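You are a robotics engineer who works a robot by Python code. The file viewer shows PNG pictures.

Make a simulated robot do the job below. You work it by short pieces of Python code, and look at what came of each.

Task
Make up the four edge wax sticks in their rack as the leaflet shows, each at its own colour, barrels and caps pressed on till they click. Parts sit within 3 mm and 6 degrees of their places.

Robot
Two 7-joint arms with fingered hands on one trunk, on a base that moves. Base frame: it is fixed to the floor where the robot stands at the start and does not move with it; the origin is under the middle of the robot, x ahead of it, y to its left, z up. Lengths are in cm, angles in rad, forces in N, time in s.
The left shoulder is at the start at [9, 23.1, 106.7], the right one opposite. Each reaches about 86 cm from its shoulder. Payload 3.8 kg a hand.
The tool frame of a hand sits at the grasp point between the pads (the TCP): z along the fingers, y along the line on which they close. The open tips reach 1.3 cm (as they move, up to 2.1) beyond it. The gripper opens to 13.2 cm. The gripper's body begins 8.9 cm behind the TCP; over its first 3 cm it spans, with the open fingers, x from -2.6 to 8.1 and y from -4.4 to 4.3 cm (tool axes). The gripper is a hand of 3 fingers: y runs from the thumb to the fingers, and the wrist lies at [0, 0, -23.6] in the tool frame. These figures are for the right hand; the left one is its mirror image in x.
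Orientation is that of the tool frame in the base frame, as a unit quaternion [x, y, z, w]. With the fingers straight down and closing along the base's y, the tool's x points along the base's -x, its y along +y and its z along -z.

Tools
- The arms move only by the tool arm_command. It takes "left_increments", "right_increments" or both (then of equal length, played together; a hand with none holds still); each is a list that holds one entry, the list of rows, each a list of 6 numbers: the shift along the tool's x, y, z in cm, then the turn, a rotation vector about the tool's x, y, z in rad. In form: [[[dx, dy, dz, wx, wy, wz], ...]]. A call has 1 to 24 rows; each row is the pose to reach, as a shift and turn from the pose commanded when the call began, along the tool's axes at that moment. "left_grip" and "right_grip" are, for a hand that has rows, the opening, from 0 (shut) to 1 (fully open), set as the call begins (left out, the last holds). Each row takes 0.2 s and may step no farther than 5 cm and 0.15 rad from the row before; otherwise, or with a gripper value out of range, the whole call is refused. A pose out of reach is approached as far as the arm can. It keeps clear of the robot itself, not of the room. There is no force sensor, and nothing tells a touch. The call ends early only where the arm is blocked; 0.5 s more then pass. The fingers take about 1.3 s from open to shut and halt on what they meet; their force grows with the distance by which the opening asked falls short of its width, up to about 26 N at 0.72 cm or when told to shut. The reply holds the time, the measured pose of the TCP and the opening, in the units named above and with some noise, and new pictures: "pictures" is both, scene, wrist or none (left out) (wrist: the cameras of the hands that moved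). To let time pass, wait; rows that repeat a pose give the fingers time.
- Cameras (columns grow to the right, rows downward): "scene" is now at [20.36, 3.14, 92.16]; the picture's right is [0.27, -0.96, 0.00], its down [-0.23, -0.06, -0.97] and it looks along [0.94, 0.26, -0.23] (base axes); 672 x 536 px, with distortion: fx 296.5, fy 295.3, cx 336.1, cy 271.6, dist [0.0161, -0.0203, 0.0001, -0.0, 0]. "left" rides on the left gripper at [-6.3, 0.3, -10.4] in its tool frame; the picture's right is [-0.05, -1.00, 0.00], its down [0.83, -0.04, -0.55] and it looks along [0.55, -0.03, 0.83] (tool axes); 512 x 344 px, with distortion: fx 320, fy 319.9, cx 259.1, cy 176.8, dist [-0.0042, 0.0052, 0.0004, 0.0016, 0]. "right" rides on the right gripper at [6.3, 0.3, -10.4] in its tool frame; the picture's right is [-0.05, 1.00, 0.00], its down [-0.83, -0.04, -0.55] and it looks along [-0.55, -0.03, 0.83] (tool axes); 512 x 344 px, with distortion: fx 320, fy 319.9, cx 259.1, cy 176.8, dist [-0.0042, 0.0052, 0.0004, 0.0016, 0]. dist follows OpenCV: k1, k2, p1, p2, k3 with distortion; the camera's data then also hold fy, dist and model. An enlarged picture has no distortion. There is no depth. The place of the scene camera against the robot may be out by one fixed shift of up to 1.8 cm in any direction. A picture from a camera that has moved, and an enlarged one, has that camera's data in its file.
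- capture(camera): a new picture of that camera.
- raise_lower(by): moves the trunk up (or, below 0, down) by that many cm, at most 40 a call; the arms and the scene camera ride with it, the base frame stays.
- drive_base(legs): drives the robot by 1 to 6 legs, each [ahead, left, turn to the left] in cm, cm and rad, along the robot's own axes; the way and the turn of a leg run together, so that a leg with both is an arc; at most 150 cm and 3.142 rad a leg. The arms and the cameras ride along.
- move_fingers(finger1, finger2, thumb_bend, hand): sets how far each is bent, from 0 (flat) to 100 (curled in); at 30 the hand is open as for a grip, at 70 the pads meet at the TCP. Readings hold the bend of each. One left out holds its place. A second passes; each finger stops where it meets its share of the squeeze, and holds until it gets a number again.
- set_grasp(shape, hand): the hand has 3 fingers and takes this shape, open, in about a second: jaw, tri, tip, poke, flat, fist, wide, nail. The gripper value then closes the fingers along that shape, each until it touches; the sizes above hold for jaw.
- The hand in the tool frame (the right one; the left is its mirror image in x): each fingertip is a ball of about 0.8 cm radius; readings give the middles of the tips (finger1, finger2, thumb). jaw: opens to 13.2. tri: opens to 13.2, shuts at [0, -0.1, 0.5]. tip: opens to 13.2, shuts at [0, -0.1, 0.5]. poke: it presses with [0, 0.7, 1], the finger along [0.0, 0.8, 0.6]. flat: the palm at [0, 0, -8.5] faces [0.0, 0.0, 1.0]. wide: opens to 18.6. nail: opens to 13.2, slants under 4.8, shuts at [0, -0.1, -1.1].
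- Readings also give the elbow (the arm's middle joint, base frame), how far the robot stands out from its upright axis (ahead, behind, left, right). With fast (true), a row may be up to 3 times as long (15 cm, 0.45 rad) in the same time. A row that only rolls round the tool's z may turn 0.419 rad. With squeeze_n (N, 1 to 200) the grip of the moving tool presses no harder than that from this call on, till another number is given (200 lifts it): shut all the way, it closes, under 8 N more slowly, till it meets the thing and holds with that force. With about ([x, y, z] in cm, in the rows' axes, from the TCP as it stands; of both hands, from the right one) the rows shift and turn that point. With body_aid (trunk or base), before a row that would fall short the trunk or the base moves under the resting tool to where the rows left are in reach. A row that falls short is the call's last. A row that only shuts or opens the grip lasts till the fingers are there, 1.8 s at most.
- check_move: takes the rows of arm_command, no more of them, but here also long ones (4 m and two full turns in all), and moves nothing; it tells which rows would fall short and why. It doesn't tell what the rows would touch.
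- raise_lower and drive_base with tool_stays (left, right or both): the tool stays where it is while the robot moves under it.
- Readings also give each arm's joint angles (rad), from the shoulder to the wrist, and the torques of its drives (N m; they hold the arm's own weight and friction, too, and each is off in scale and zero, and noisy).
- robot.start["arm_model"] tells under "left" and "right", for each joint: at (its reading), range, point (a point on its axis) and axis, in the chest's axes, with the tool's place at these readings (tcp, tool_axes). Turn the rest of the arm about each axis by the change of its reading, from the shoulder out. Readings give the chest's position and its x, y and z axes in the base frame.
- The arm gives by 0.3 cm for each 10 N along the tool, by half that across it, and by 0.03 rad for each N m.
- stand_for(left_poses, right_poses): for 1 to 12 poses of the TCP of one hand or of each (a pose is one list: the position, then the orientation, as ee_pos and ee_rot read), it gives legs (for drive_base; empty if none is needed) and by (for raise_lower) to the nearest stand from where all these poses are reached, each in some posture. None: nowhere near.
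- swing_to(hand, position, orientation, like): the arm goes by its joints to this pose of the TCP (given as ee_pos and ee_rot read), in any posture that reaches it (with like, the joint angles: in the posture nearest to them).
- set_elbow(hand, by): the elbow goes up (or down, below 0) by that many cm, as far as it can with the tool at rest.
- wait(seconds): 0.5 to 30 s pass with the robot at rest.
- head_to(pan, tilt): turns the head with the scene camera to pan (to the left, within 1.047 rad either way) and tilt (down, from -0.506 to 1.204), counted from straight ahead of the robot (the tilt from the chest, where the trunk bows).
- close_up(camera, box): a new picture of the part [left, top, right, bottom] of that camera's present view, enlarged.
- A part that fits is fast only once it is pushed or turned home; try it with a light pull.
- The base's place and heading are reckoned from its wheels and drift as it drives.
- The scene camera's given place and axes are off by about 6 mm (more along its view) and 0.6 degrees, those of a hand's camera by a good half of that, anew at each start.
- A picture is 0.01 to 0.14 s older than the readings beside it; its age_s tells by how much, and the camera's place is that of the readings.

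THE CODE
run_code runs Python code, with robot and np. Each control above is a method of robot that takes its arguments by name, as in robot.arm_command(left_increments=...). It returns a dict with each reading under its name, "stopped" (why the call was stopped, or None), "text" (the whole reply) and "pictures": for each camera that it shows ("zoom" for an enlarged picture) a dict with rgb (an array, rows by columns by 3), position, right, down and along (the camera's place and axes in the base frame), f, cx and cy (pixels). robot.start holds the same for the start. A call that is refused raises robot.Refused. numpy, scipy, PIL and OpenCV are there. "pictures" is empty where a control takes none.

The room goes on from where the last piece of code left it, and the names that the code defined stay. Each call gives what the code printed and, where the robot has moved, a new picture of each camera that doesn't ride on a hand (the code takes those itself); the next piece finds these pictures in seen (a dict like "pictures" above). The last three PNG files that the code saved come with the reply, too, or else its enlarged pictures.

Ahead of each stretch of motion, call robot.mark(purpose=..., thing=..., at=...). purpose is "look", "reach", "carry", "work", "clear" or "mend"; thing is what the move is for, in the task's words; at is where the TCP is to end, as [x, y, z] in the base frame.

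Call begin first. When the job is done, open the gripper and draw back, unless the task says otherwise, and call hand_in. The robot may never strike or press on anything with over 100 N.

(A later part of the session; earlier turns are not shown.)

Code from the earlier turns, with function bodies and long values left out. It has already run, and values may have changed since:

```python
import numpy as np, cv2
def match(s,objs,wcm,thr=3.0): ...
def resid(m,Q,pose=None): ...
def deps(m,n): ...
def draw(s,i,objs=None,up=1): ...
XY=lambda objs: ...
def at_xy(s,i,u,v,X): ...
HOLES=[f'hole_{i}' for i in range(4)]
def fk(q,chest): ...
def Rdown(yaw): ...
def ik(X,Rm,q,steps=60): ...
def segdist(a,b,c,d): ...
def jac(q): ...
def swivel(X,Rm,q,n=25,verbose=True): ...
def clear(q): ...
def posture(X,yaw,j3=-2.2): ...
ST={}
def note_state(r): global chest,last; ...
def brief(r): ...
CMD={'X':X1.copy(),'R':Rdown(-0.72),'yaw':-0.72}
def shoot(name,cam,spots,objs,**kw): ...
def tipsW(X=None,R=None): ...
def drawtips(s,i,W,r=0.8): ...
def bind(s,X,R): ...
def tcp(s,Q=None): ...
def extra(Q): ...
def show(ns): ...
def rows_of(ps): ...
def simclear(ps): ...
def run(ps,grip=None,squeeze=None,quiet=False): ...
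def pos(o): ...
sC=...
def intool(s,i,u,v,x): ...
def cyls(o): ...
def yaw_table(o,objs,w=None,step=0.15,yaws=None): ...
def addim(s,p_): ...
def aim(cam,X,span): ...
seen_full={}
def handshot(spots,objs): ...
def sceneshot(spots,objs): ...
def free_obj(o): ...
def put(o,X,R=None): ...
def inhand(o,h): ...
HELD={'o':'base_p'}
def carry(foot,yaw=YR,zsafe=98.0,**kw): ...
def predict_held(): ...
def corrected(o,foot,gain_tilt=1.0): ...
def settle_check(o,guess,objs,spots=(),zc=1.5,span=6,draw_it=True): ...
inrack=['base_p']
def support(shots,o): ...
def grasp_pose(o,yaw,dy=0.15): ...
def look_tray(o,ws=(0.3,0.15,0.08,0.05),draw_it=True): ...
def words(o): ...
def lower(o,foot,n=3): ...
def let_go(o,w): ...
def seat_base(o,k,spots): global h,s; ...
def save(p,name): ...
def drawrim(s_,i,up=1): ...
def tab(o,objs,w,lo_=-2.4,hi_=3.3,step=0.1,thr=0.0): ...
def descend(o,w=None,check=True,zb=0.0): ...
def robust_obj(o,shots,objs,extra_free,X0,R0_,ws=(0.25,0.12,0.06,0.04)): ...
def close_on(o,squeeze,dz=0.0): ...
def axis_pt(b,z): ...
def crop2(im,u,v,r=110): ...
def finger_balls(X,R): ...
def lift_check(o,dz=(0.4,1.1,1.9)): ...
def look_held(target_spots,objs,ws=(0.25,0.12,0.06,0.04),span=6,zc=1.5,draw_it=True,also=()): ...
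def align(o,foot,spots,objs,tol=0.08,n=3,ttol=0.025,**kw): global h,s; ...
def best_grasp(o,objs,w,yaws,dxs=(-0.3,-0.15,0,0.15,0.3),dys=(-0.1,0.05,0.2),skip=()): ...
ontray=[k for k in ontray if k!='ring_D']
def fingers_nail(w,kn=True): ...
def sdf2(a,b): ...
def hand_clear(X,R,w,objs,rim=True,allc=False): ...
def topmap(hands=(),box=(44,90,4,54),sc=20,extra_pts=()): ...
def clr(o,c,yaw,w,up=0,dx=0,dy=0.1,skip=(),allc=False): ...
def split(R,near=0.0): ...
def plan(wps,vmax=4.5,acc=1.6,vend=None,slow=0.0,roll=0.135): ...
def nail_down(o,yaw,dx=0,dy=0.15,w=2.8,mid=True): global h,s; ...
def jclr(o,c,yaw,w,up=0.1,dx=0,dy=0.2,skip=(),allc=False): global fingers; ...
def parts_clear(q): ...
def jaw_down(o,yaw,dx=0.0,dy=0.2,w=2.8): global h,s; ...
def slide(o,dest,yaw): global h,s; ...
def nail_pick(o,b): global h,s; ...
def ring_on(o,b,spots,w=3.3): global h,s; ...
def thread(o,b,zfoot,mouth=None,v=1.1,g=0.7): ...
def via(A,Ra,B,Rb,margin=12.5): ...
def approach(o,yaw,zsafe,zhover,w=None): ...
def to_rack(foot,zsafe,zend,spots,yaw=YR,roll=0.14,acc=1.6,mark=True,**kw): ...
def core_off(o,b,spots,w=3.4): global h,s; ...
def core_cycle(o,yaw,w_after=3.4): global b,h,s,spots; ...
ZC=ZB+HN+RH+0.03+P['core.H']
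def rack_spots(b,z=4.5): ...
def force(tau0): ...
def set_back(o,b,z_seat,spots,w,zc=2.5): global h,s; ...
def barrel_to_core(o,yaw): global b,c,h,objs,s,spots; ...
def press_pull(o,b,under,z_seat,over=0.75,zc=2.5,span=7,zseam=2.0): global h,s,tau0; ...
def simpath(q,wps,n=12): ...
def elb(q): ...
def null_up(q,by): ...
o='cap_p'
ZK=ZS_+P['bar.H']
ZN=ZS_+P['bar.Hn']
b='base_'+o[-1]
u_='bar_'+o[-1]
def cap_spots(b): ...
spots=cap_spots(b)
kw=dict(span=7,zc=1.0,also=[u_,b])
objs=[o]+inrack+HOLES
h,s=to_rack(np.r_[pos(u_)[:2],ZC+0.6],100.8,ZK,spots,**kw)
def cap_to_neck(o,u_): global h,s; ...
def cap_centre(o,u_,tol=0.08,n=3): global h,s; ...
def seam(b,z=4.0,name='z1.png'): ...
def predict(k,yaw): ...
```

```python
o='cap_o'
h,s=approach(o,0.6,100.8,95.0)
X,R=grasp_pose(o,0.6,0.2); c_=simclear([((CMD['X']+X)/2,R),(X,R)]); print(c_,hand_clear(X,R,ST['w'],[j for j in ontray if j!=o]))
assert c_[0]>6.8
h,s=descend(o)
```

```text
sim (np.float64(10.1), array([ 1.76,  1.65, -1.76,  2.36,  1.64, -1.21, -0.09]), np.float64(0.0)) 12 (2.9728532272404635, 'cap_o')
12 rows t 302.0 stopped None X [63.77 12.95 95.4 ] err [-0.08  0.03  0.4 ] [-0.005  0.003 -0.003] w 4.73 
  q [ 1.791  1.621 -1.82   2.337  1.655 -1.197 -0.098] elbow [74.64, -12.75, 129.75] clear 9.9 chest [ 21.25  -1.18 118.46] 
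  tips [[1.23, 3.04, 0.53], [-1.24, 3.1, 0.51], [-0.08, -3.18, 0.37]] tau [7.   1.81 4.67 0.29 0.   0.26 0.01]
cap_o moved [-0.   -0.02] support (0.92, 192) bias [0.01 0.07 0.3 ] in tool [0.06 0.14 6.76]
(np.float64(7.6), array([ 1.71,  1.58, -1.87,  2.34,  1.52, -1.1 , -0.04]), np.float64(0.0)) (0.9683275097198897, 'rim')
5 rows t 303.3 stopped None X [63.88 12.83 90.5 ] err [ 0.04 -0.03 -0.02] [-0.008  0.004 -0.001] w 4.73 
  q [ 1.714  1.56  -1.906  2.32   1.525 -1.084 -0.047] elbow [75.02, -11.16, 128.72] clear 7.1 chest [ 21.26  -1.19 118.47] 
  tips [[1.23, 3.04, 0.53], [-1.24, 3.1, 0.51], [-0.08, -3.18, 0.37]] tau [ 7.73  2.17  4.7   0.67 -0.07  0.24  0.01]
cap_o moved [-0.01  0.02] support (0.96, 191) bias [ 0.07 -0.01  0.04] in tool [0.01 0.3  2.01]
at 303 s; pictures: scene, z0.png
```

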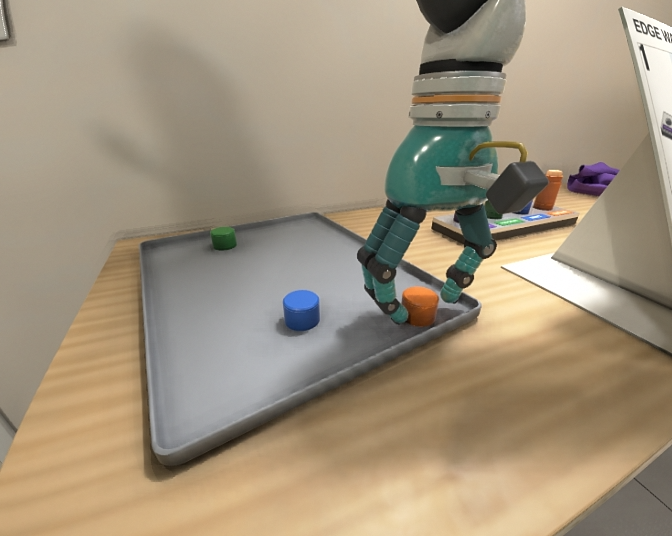

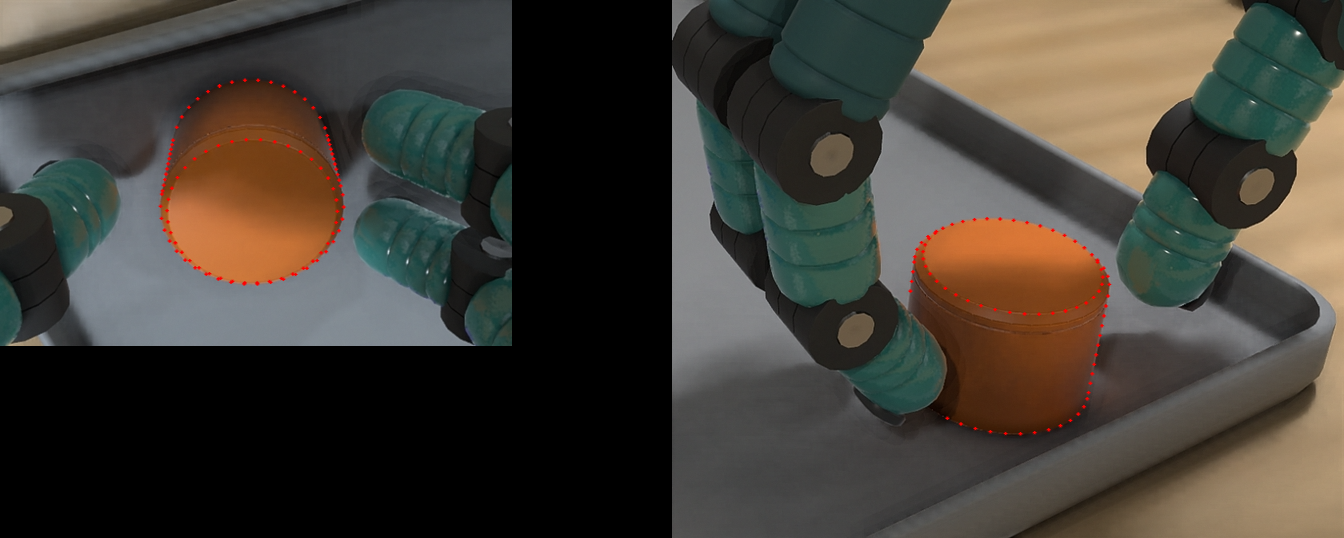

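```python
def cap_carry(o):
    global h,s,b,u_,spots,kw,objs
    b='base_'+o[-1]; u_='bar_'+o[-1]
    spots=cap_spots(b); kw=dict(span=7,zc=1.0,also=[u_,b]); objs=[o]+inrack+HOLES
    assert abs(HELD['t'][2]-2.1)<0.3
    h,s=to_rack(np.r_[pos(u_)[:2],ZC+0.65],101.4,ZK,spots,**kw); print('offset',(np.r_[pos(u_)[:2],ZC]-pos(o)).round(3))
    cap_to_neck(o,u_); assert cap_centre(o,u_)
h,s=close_on(o,20)
cap_carry(o)
```

```text
1 rows t 304.8 stopped None X [63.9  12.86 90.55] err [0.06 0.   0.03] [-0.005  0.003 -0.003] w 2.87 
  q [ 1.716  1.56  -1.906  2.32   1.525 -1.084 -0.047] elbow [75.02, -11.16, 128.72] clear 7.1 chest [ 21.26  -1.19 118.47] 
  tips [[1.19, 2.1, 0.4], [-1.15, 1.91, 0.41], [-0.05, -2.26, 0.33]] tau [ 7.28  1.97  4.49  0.6  -0.02  0.18  0.  ]
held cap_o shift [ 0.07 -0.21  0.04] tilt -0.016 0.009 in hand [0.11 0.11 2.01] support (0.95, 152)
sim (np.float64(8.1), array([ 1.69,  1.83, -2.  ,  0.99,  2.08, -1.36, -0.62]), np.float64(0.0)) 16
16 rows t 308.5 stopped None X [101.86  -8.67  99.78] err [ 0.03 -0.13 -0.1 ] [ 0.    -0.001  0.003] w 2.6 
  q [ 1.6    1.805 -1.946  0.972  2.084 -1.353 -0.634] elbow [73.63, -18.81, 127.93] clear 11.3 chest [ 21.23  -1.25 118.52] 
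  tips [[1.2, 2.06, 0.52], [-1.2, 1.81, 0.49], [0.03, -2.04, 0.33]] tau [ 5.9   3.09  4.42 -1.68 -0.09  0.27  0.03]
cap_o [101.85  -8.43  97.76] tilt -0.014 0.006 sd [0.021, 0.014, 0.009, 0.005, 0.005] in hand [0.08 0.23 2.04] bias [-0.05 -0.12 -0.09] support (0.95, 204) [('bar_o', [101.83, -8.41]), ('base_o', [101.79, -8.39])] w 2.6
offset [-0.028  0.014 -0.529]
cap_o [101.88  -8.24  96.7 ] tilt -0.005 -0.001 sd [0.022, 0.014, 0.01, 0.005, 0.005] in hand [0.06 0.22 2.05] bias [-0.    0.07 -0.06] support (0.91, 211) [('bar_o', [101.82, -8.41]), ('base_o', [101.79, -8.4])] w 2.6
offset to neck [-0.058 -0.173 -0.269]
cap_o [101.83  -8.4   96.63] tilt -0.005 -0.002 sd [0.021, 0.015, 0.01, 0.005, 0.005] in hand [0.06 0.23 2.05] bias [-0.01  0.05 -0.02] support (0.92, 210) [('bar_o', [101.84, -8.42]), ('base_o', [101.79, -8.4])] w 2.6
  offset [ 0.006 -0.023 -0.199]
at 310 s; pictures: scene, z1.png, z0.png
```

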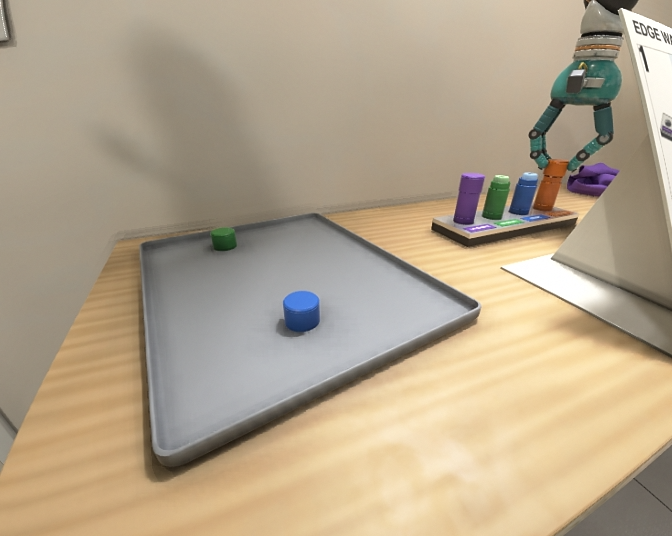

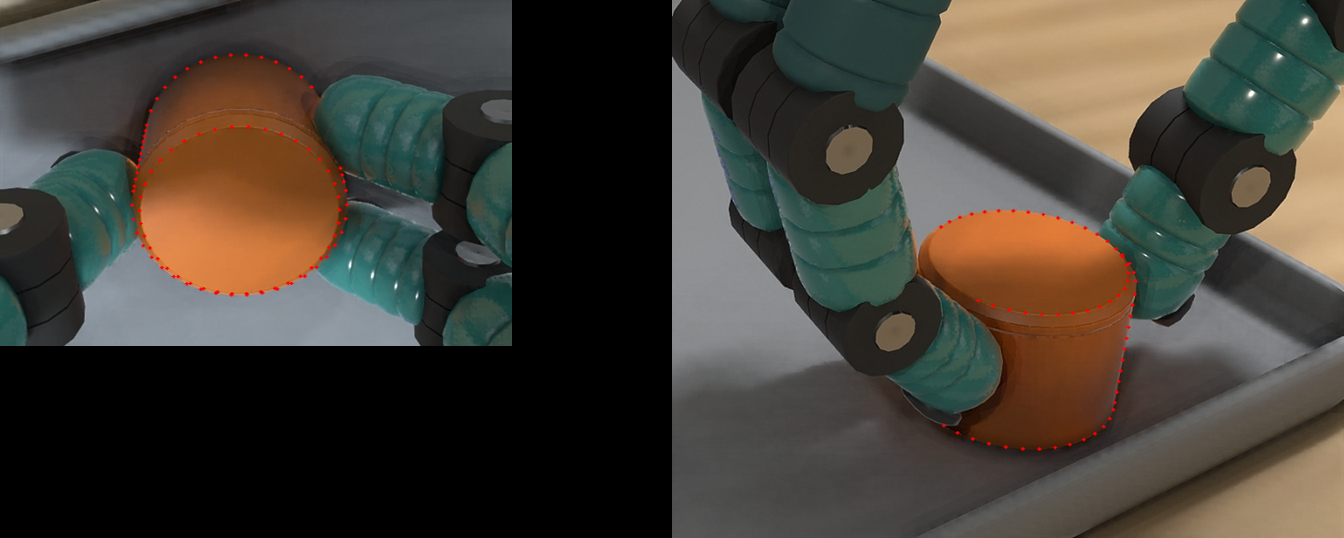

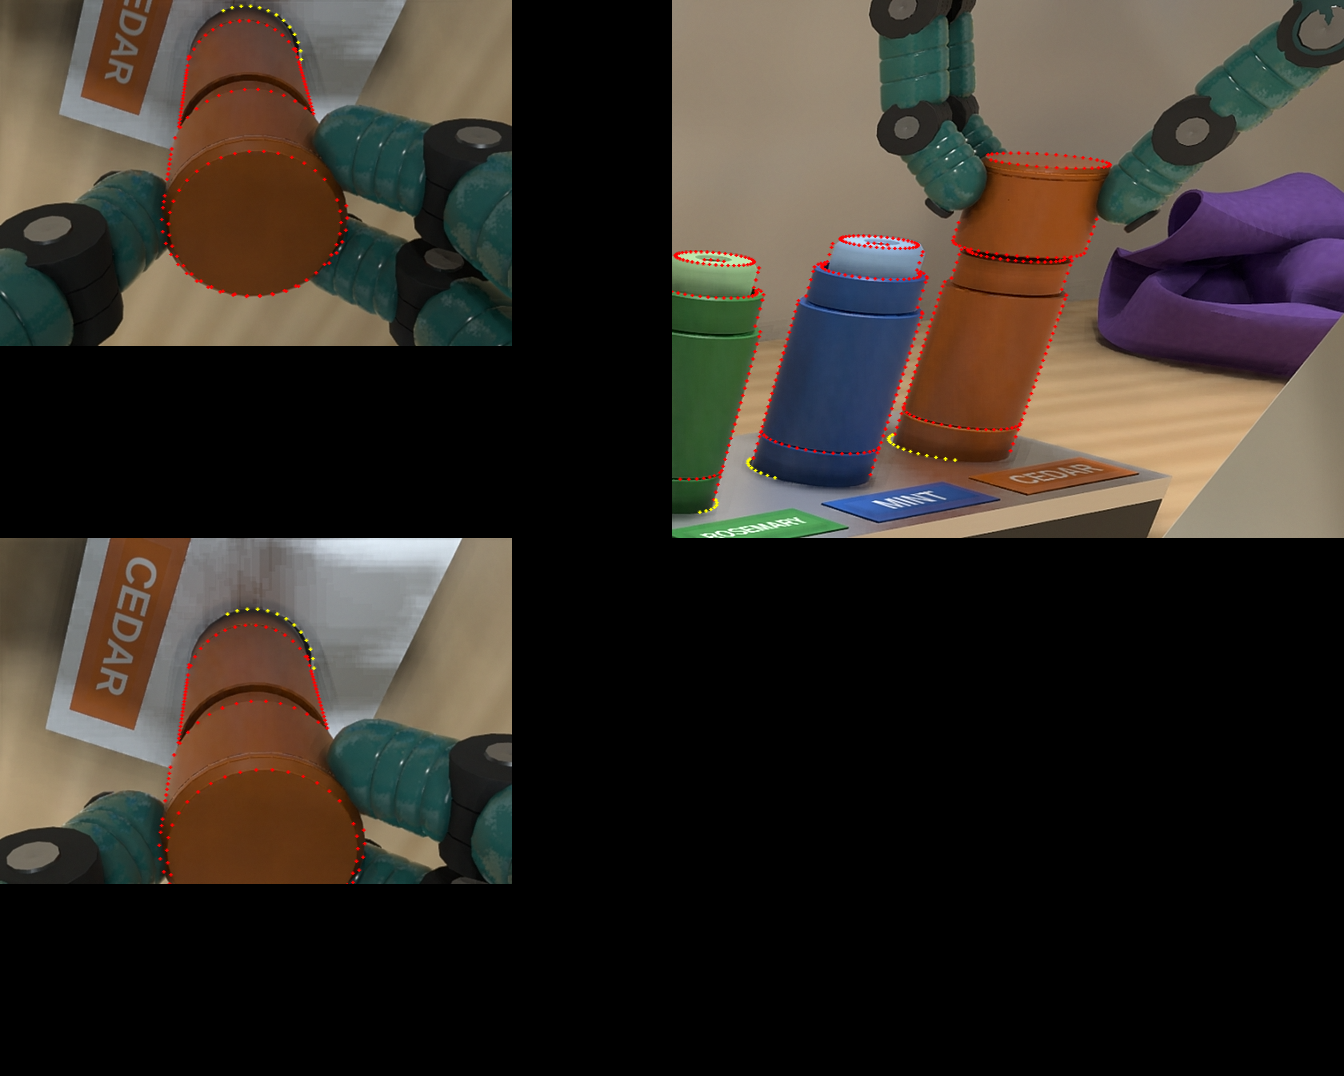

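```python
press_pull(o,b,u_,ZK,over=0.8,zc=1.0,span=7,zseam=4.3)
```

```text
cap_o [101.88  -8.42  95.41] tilt -0.004 0.012 sd [0.022, 0.015, 0.01, 0.005, 0.005] in hand [0.06 0.2  1.93] bias [0.05 0.06 0.64] support (0.87, 227) [] w 2.66
pressed: force [ 1.2  0.9 11.5] offset to seat [-0.045  0.     0.021] [np.float64(9.8), np.float64(19.7), np.float64(16.9)]
cap_o [101.84  -8.41  95.83] tilt 0.001 0.015 sd [0.021, 0.015, 0.009, 0.005, 0.005] in hand [0.09 0.22 2.  ] bias [0.03 0.04 0.01] support (0.85, 237) [] w 2.6
pulled: force [ 0.9  0.7 -3.2] rise 0.4
at 313 s; pictures: scene, z0.png, z1.png
```

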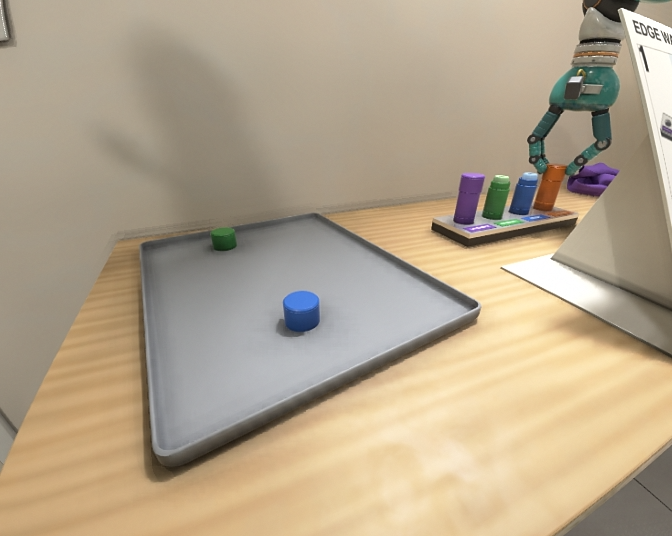

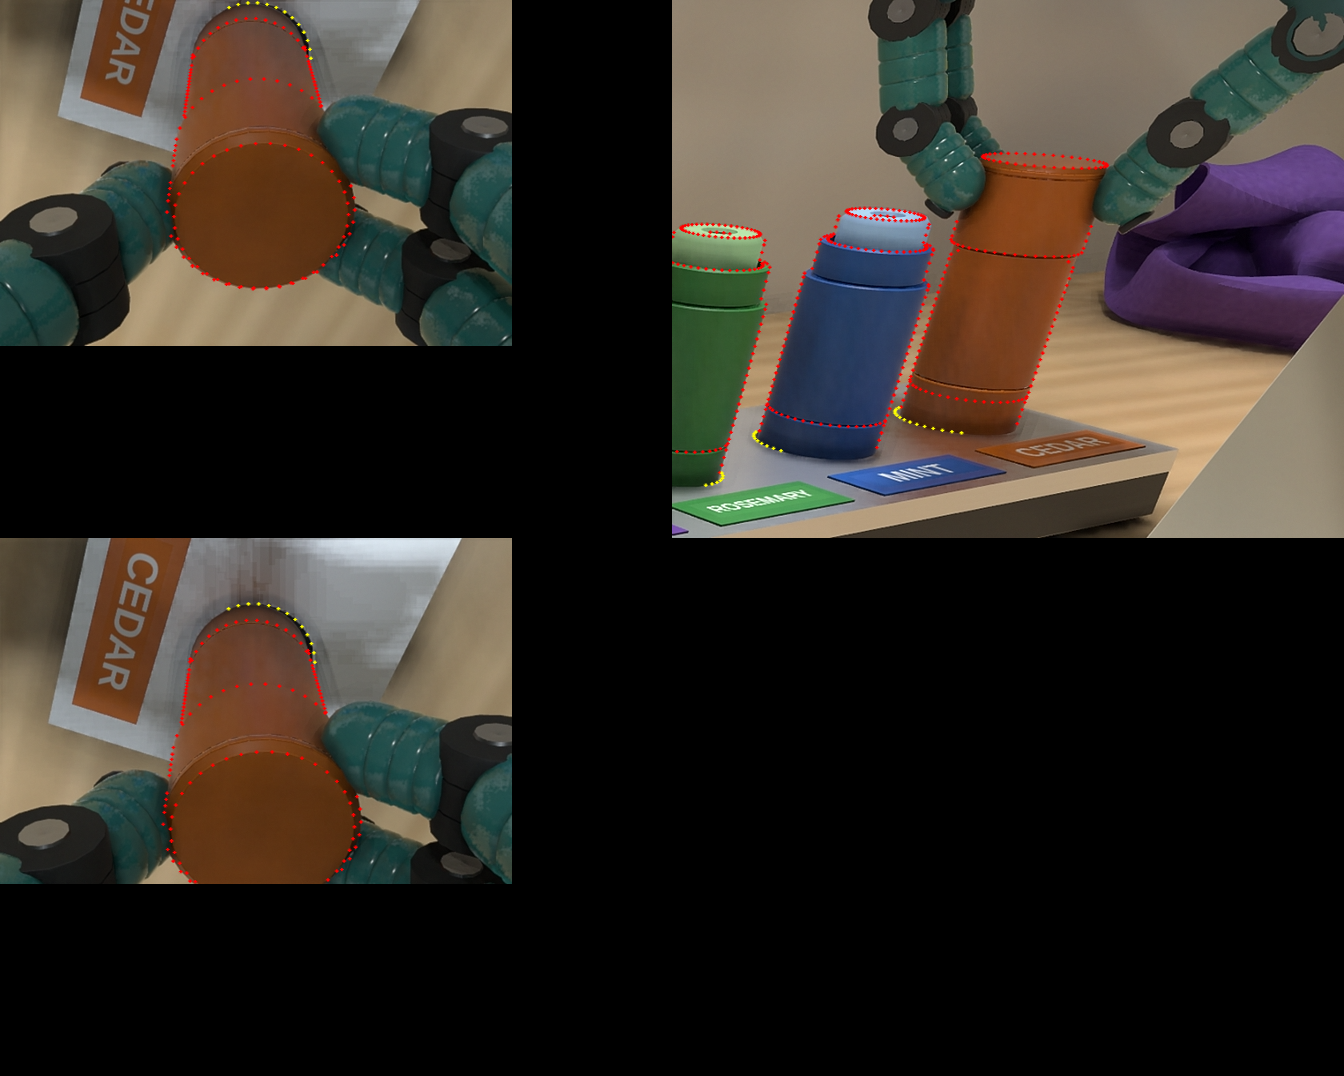

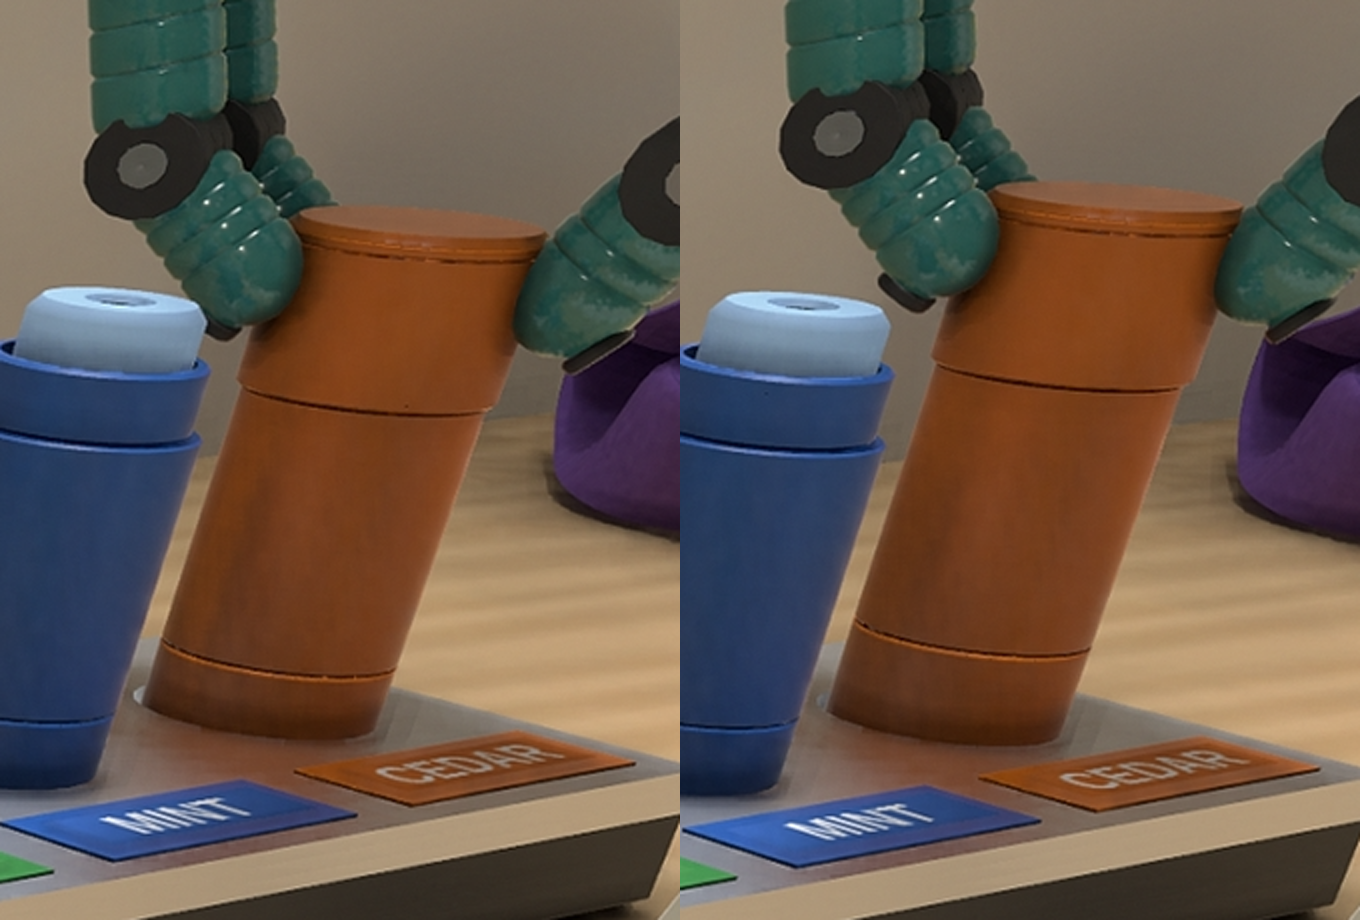

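```python
set_back(o,b,ZK,spots,4.6,zc=1.0)
o='cap_b'
h,s=approach(o,-0.3,101.0,95.0)
X,R=grasp_pose(o,-0.3,0.2); c_=simclear([((CMD['X']+X)/2,R),(X,R)]); print(c_); assert c_[0]>7
h,s=descend(o); h,s=close_on(o,20)
cap_carry(o)
```

```text
fit: n 1306 median |r| px 0.32 inliers 0.95
cap_o [101.82  -8.41  95.45] vs guess [-0.03  0.    0.02] tilt 0.001 0.005
sim (np.float64(10.9), array([ 1.81,  1.27, -1.73,  2.1 ,  1.71, -1.21,  0.93]), np.float64(0.0)) 17 (1.6434203507453355, 'cap_p')
17 rows t 318.2 stopped None X [59.94 23.72 95.01] err [-0.11  0.07  0.01] [-0.004  0.001  0.001] w 4.62 
  q [ 1.89   1.253 -1.833  2.101  1.742 -1.154  0.927] elbow [73.98, -0.1, 130.06] clear 15.2 chest [ 21.43  -0.8  118.15] 
  tips [[1.23, 3.13, 0.5], [-1.18, 3.13, 0.44], [-0.07, -3.07, 0.46]] tau [10.5   2.48  5.19 -0.12 -0.07  0.24  0.  ]
cap_b moved [-0.01  0.03] support (0.88, 192) bias [-0.17  0.05 -0.07] in tool [-0.16  0.24  6.38]
(np.float64(13.3), array([ 1.81,  1.21, -1.87,  2.09,  1.64, -1.07,  0.96]), np.float64(0.0))
5 rows t 319.5 stopped None X [60.22 23.77 90.84] err [0.05 0.12 0.14] [-0.004  0.001  0.001] w 4.62 
  q [ 1.801  1.201 -1.878  2.072  1.655 -1.072  0.948] elbow [73.53, 1.33, 128.41] clear 13.0 chest [ 21.33  -1.   118.3 ] 
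  tips [[1.23, 3.13, 0.5], [-1.18, 3.13, 0.44], [-0.07, -3.07, 0.46]] tau [10.75  2.32  5.11 -0.06 -0.07  0.27  0.  ]
cap_b moved [ 0.02 -0.01] support (0.87, 190) bias [-0.    0.01  0.07] in tool [0.09 0.19 2.22]
1 rows t 321.2 stopped None X [60.22 23.78 90.85] err [0.05 0.13 0.15] [-0.004  0.001  0.001] w 2.74 
  q [ 1.803  1.201 -1.878  2.072  1.653 -1.072  0.948] elbow [73.53, 1.33, 128.41] clear 13.1 chest [ 21.33  -1.   118.3 ] 
  tips [[1.2, 1.98, 0.49], [-1.17, 1.87, 0.51], [-0.06, -2.11, 0.27]] tau [10.88  2.58  5.18 -0.01  0.    0.2   0.  ]
held cap_b shift [-0.02 -0.03  0.09] tilt -0.024 0.023 in hand [0.11 0.14 2.13] support (0.93, 147)
sim (np.float64(12.0), array([ 1.79,  1.9 , -1.98,  1.28,  1.95, -1.34, -0.37]), np.float64(0.0)) 16
16 rows t 324.8 stopped None X [97.79 -3.61 99.93] err [ 0.04 -0.   -0.07] [ 0.002  0.002 -0.001] w 2.68 
  q [ 1.595  1.881 -1.798  1.264  1.962 -1.337 -0.379] elbow [72.95, -20.6, 128.39] clear 11.6 chest [ 21.31  -1.03 118.33] 
  tips [[1.2, 1.98, 0.49], [-1.17, 1.87, 0.51], [-0.06, -2.11, 0.27]] tau [ 4.79  2.33  4.96 -1.6  -0.03  0.3   0.02]
cap_b [97.85 -3.35 97.83] tilt -0.01 -0.01 sd [0.016, 0.011, 0.008, 0.005, 0.004] in hand [0.09 0.15 2.12] bias [ 0.06  0.04 -0.05] support (0.91, 291) [('bar_b', [97.85, -3.41]), ('base_b', [97.78, -3.38])] w 2.68
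offset [-0.003 -0.061 -0.603]
cap_b [97.81 -3.42 96.7 ] tilt 0.006 -0.009 sd [0.016, 0.011, 0.008, 0.004, 0.004] in hand [0.09 0.16 2.14] bias [-0.    0.04 -0.01] support (0.96, 312) [('bar_b', [97.86, -3.41]), ('base_b', [97.79, -3.39])] w 2.62
offset to neck [ 0.046  0.004 -0.272]
at 326 s; pictures: scene, z2.png, z1.png, z0.png
```

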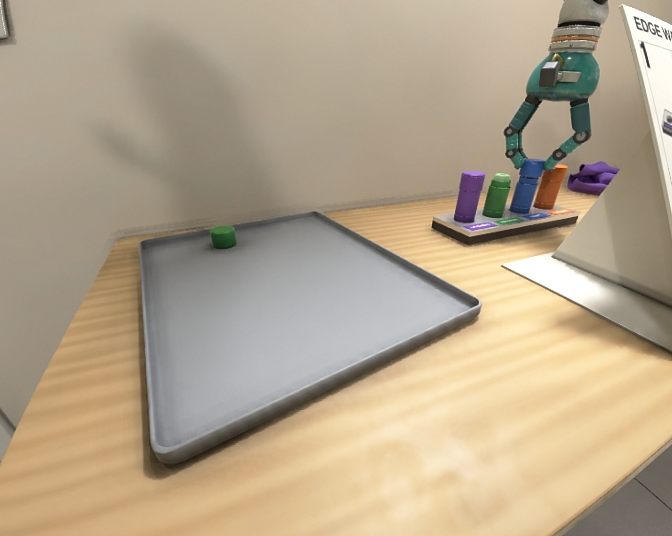

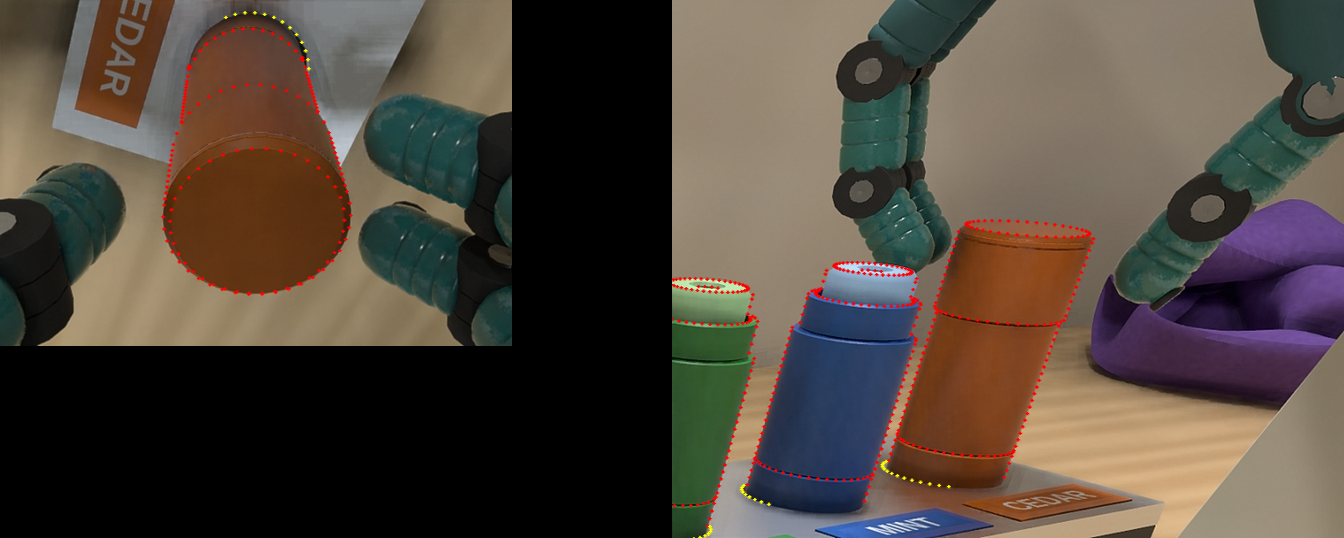

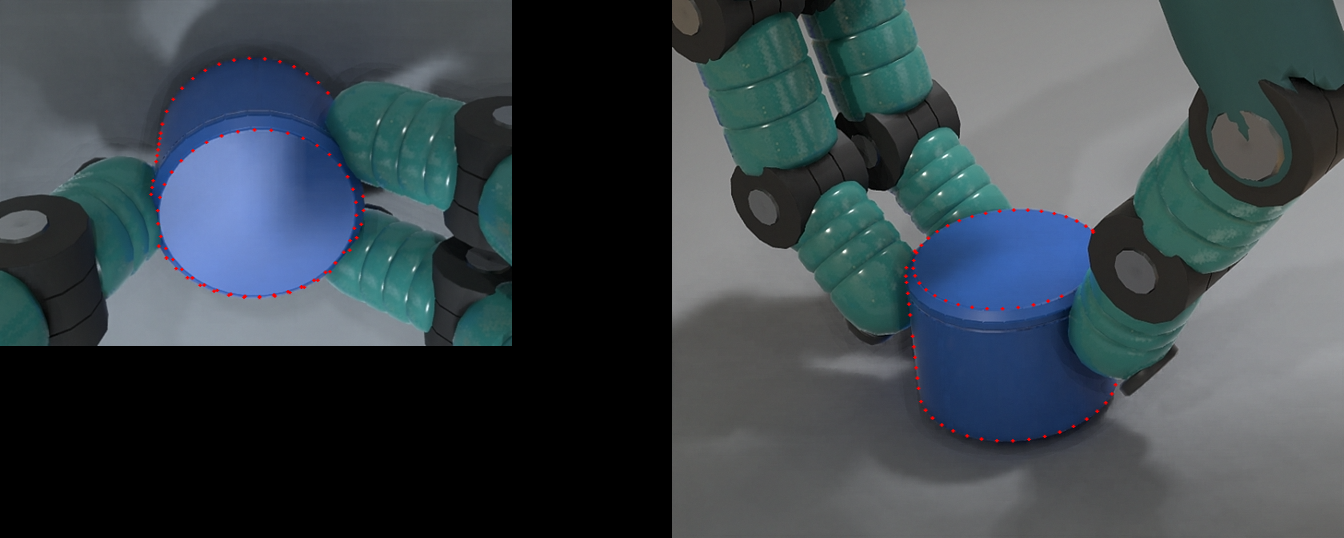

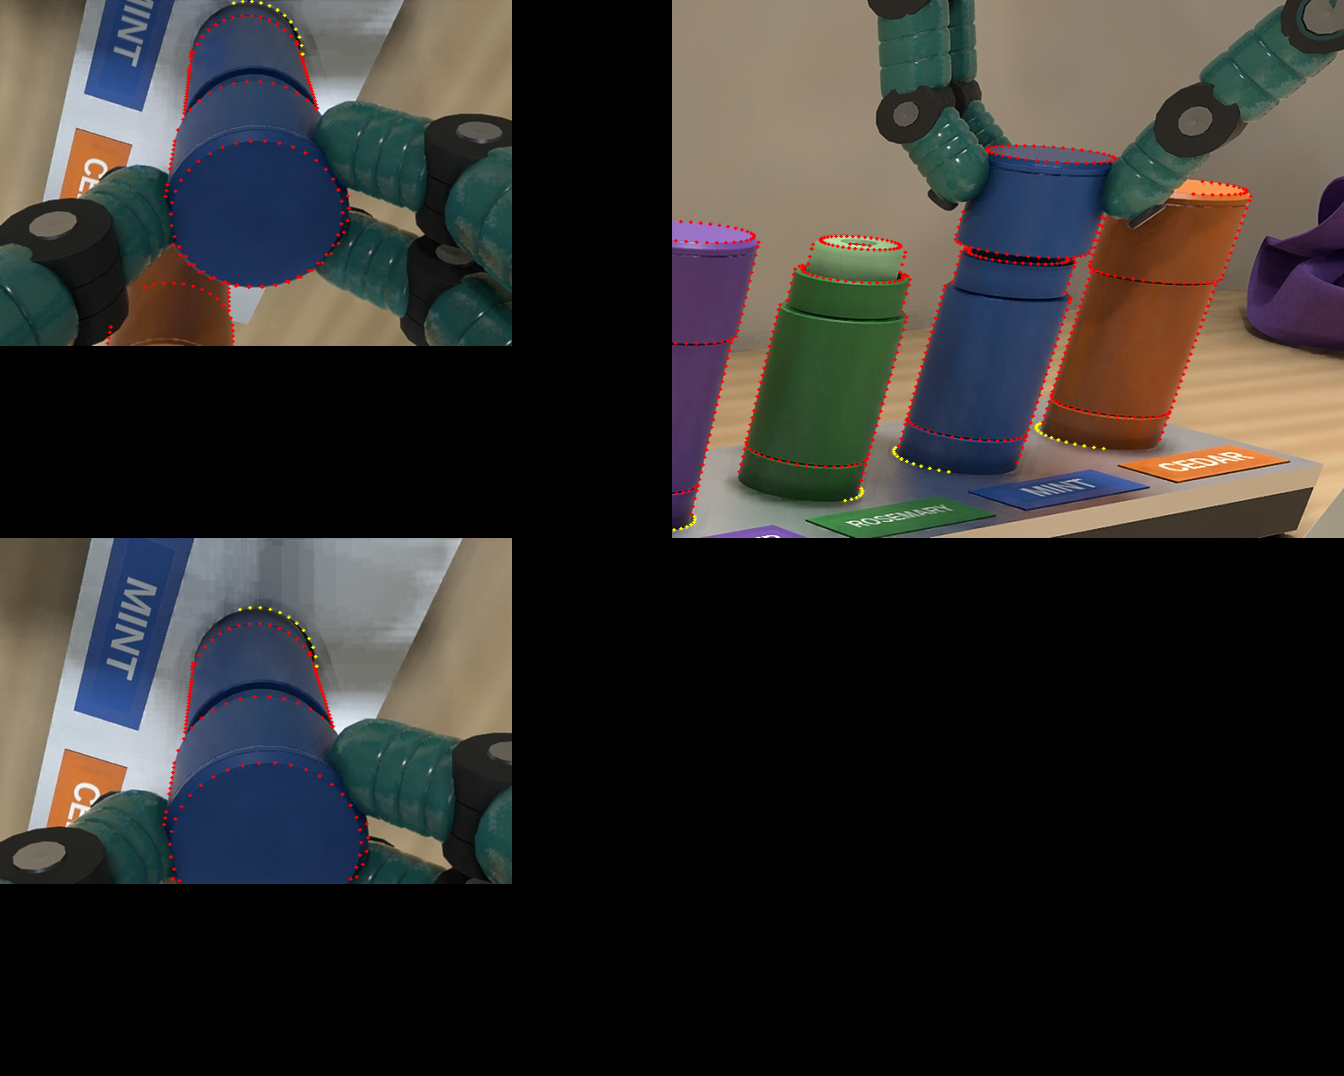

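```python
press_pull(o,b,u_,ZK,over=0.8,zc=1.0,span=7,zseam=4.3)
try: print('empty match',match(h,[],0.25))
except Exception as e: print('match on empty list fails',repr(e))
```

```text
cap_b [97.81 -3.39 95.42] tilt -0.003 -0.006 sd [0.016, 0.012, 0.008, 0.005, 0.004] in hand [0.08 0.13 2.02] bias [-0.03  0.09  0.66] support (0.88, 323) [] w 2.62
pressed: force [ 1.2 -0.9 11.7] offset to seat [ 0.041 -0.026  0.015] [np.float64(10.1), np.float64(21.5), np.float64(18.8)]
cap_b [97.89 -3.31 95.83] tilt 0.006 0.003 sd [0.017, 0.012, 0.008, 0.004, 0.004] in hand [0.11 0.14 2.1 ] bias [0.07 0.15 0.03] support (0.86, 340) [] w 2.61
pulled: force [ 0.   0.9 -2.5] rise 0.4
empty match []
at 329 s; pictures: scene, z0.png, z1.png
```

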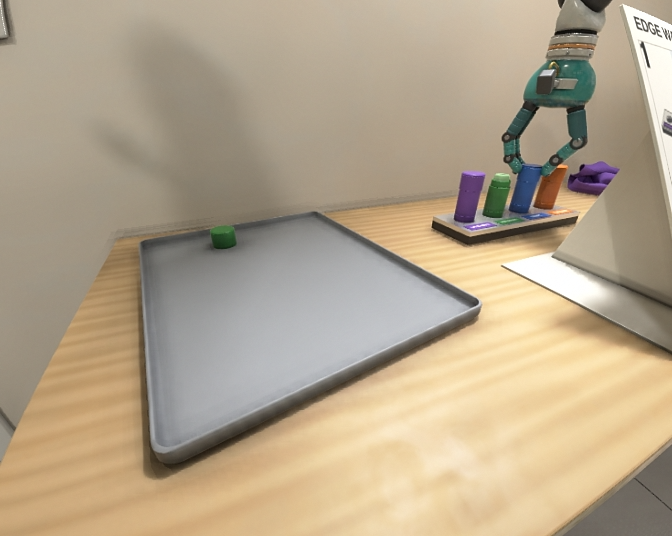

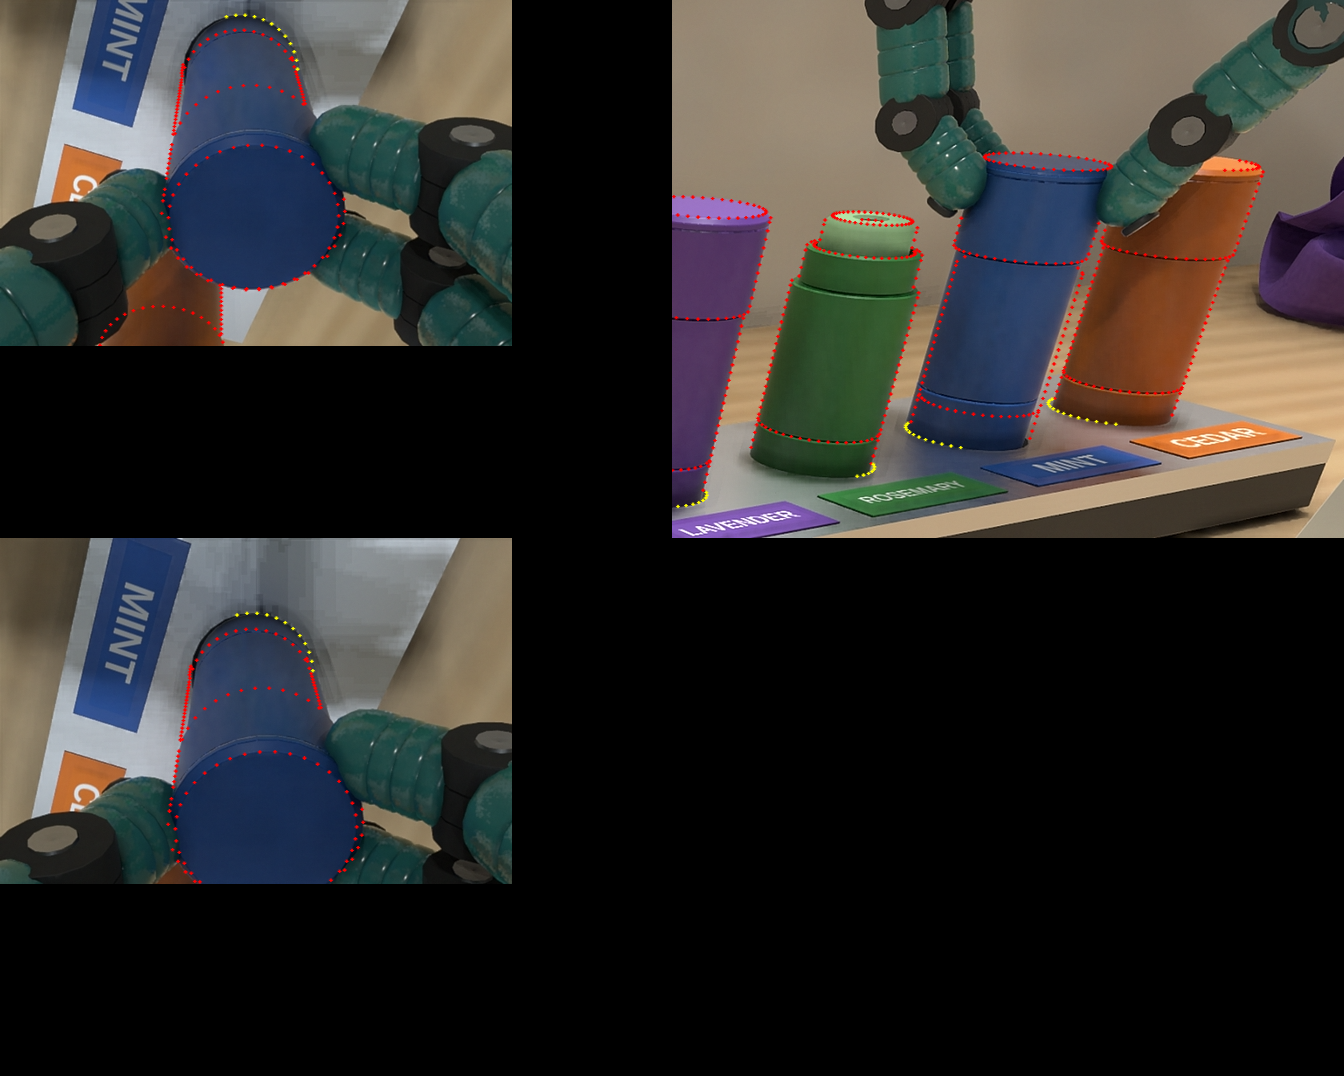

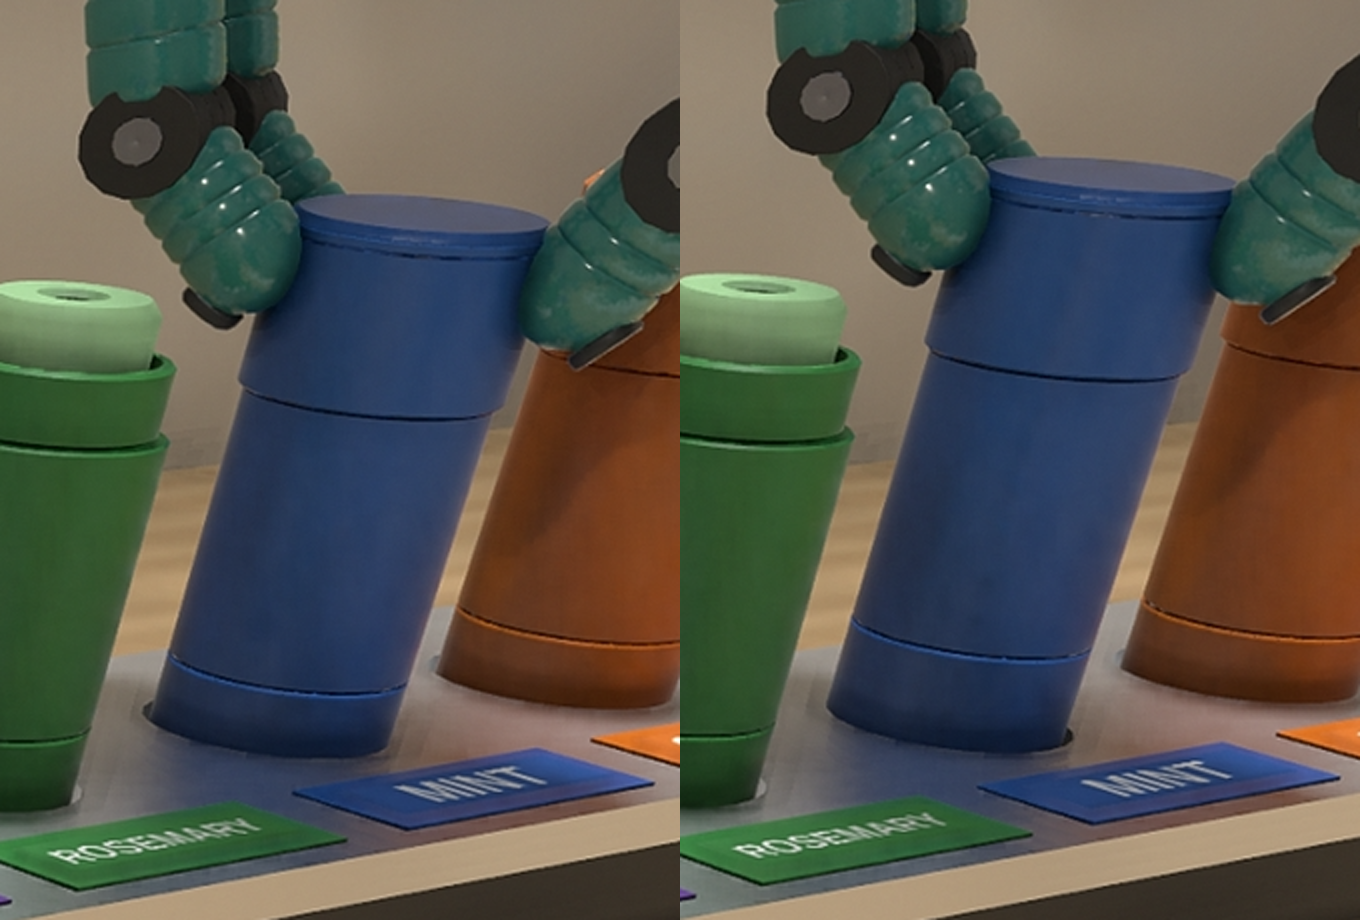

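```python
set_back(o,b,ZK,spots,4.6,zc=1.0)
c_=pos(o).copy()
for k in ('bar_b','base_b','core_b'): put(k,[c_[0],c_[1],pos(k)[2]])
print('blue vs hole',(c_-pos('hole_2'))[:2].round(2))
o='cap_g'
h,s=approach(o,0.15,101.0,95.0)
X,R=grasp_pose(o,0.15,0.2); c_=simclear([((CMD['X']+X)/2,R),(X,R)]); print(c_,hand_clear(X,R,ST['w'],[])); assert c_[0]>7
h,s=descend(o); h,s=close_on(o,20)
cap_carry(o)
```

```text
fit: n 1480 median |r| px 0.31 inliers 0.94
cap_b [97.93 -3.31 95.46] vs guess [ 0.04 -0.    0.03] tilt 0.002 0.005
blue vs hole [0.1  0.03]
sim (np.float64(11.0), array([ 1.69,  0.81, -1.63,  0.93,  1.87, -1.39, -0.23]), np.float64(0.0)) 16 (1.678608309322227, 'cap_p')
16 rows t 334.7 stopped None X [74.07 41.47 95.26] err [0.09 0.17 0.26] [ 0.    -0.004  0.002] w 4.61 
  q [ 1.688  0.778 -1.656  0.883  1.899 -1.386 -0.255] elbow [68.11, 12.26, 123.22] clear 14.1 chest [ 21.37  -1.1  118.43] 
  tips [[1.17, 2.95, 0.44], [-1.16, 3.14, 0.46], [0.04, -3.14, 0.4]] tau [16.1   5.1   4.45 -1.    0.04  0.25  0.01]
cap_g moved [-0.01  0.04] support (0.87, 188) bias [0.05 0.19 0.29] in tool [0.08 0.06 6.75]
(np.float64(13.1), array([ 1.64,  0.77, -1.67,  0.9 ,  1.88, -1.31, -0.24]), np.float64(0.0)) (1.2970048876145572, 'rim')
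5 rows t 336.0 stopped None X [73.89 41.23 90.55] err [-0.05  0.02  0.03] [ 0.004 -0.002 -0.002] w 4.61 
  q [ 1.613  0.759 -1.648  0.888  1.864 -1.316 -0.241] elbow [68.52, 12.28, 120.64] clear 12.8 chest [ 21.41  -1.08 118.43] 
  tips [[1.17, 2.95, 0.44], [-1.16, 3.14, 0.46], [0.04, -3.14, 0.4]] tau [16.25  4.62  4.3  -0.95 -0.08  0.26  0.  ]
cap_g moved [0.03 0.01] support (0.94, 188) bias [-0.01  0.01  0.05] in tool [-0.09  0.32  2.03]
1 rows t 337.7 stopped None X [73.88 41.21 90.56] err [-0.06  0.    0.04] [ 0.002 -0.002 -0.002] w 2.57 
  q [ 1.613  0.759 -1.649  0.89   1.862 -1.316 -0.241] elbow [68.52, 12.28, 120.64] clear 12.8 chest [ 21.41  -1.08 118.43] 
  tips [[1.14, 1.9, 0.53], [-1.18, 1.98, 0.48], [-0.02, -2.2, 0.3]] tau [16.13  4.64  4.19 -0.96  0.03  0.18  0.  ]
held cap_g shift [ 0.   -0.22  0.03] tilt -0.024 0.005 in hand [-0.07  0.09  1.98] support (0.97, 146)
sim (np.float64(11.9), array([ 1.65,  1.88, -1.76,  1.47,  1.89, -1.34, -0.15]), np.float64(0.0)) 15
15 rows t 341.2 stopped None X [93.52  1.83 99.73] err [-0.1   0.18 -0.12] [0.003 0.001 0.001] w 2.54 
  q [ 1.578  1.874 -1.703  1.466  1.895 -1.333 -0.148] elbow [72.56, -20.63, 128.69] clear 11.6 chest [ 21.36  -1.03 118.37] 
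  tips [[1.21, 1.85, 0.59], [-1.18, 1.98, 0.48], [-0.02, -2.2, 0.3]] tau [ 5.52  3.53  5.64 -0.82 -0.11  0.26  0.02]
cap_g [93.65  1.81 97.78] tilt 0.002 0.002 sd [0.011, 0.01, 0.008, 0.004, 0.004] in hand [-0.08  0.09  1.98] bias [-0.13  0.08 -0.09] support (0.95, 333) [('bar_g', [93.79, 1.72]), ('base_g', [93.72, 1.73])] w 2.54
offset [ 0.142 -0.081 -0.554]
cap_g [93.77  1.73 96.82] tilt 0.001 0.002 sd [0.012, 0.01, 0.007, 0.004, 0.004] in hand [-0.08  0.09  1.98] bias [-0.15  0.08  0.05] support (0.89, 385) [('bar_g', [93.79, 1.72]), ('base_g', [93.7, 1.74])] w 2.54
offset to neck [ 0.018 -0.001 -0.393]
at 342 s; pictures: scene, z2.png, z1.png, z0.png
```

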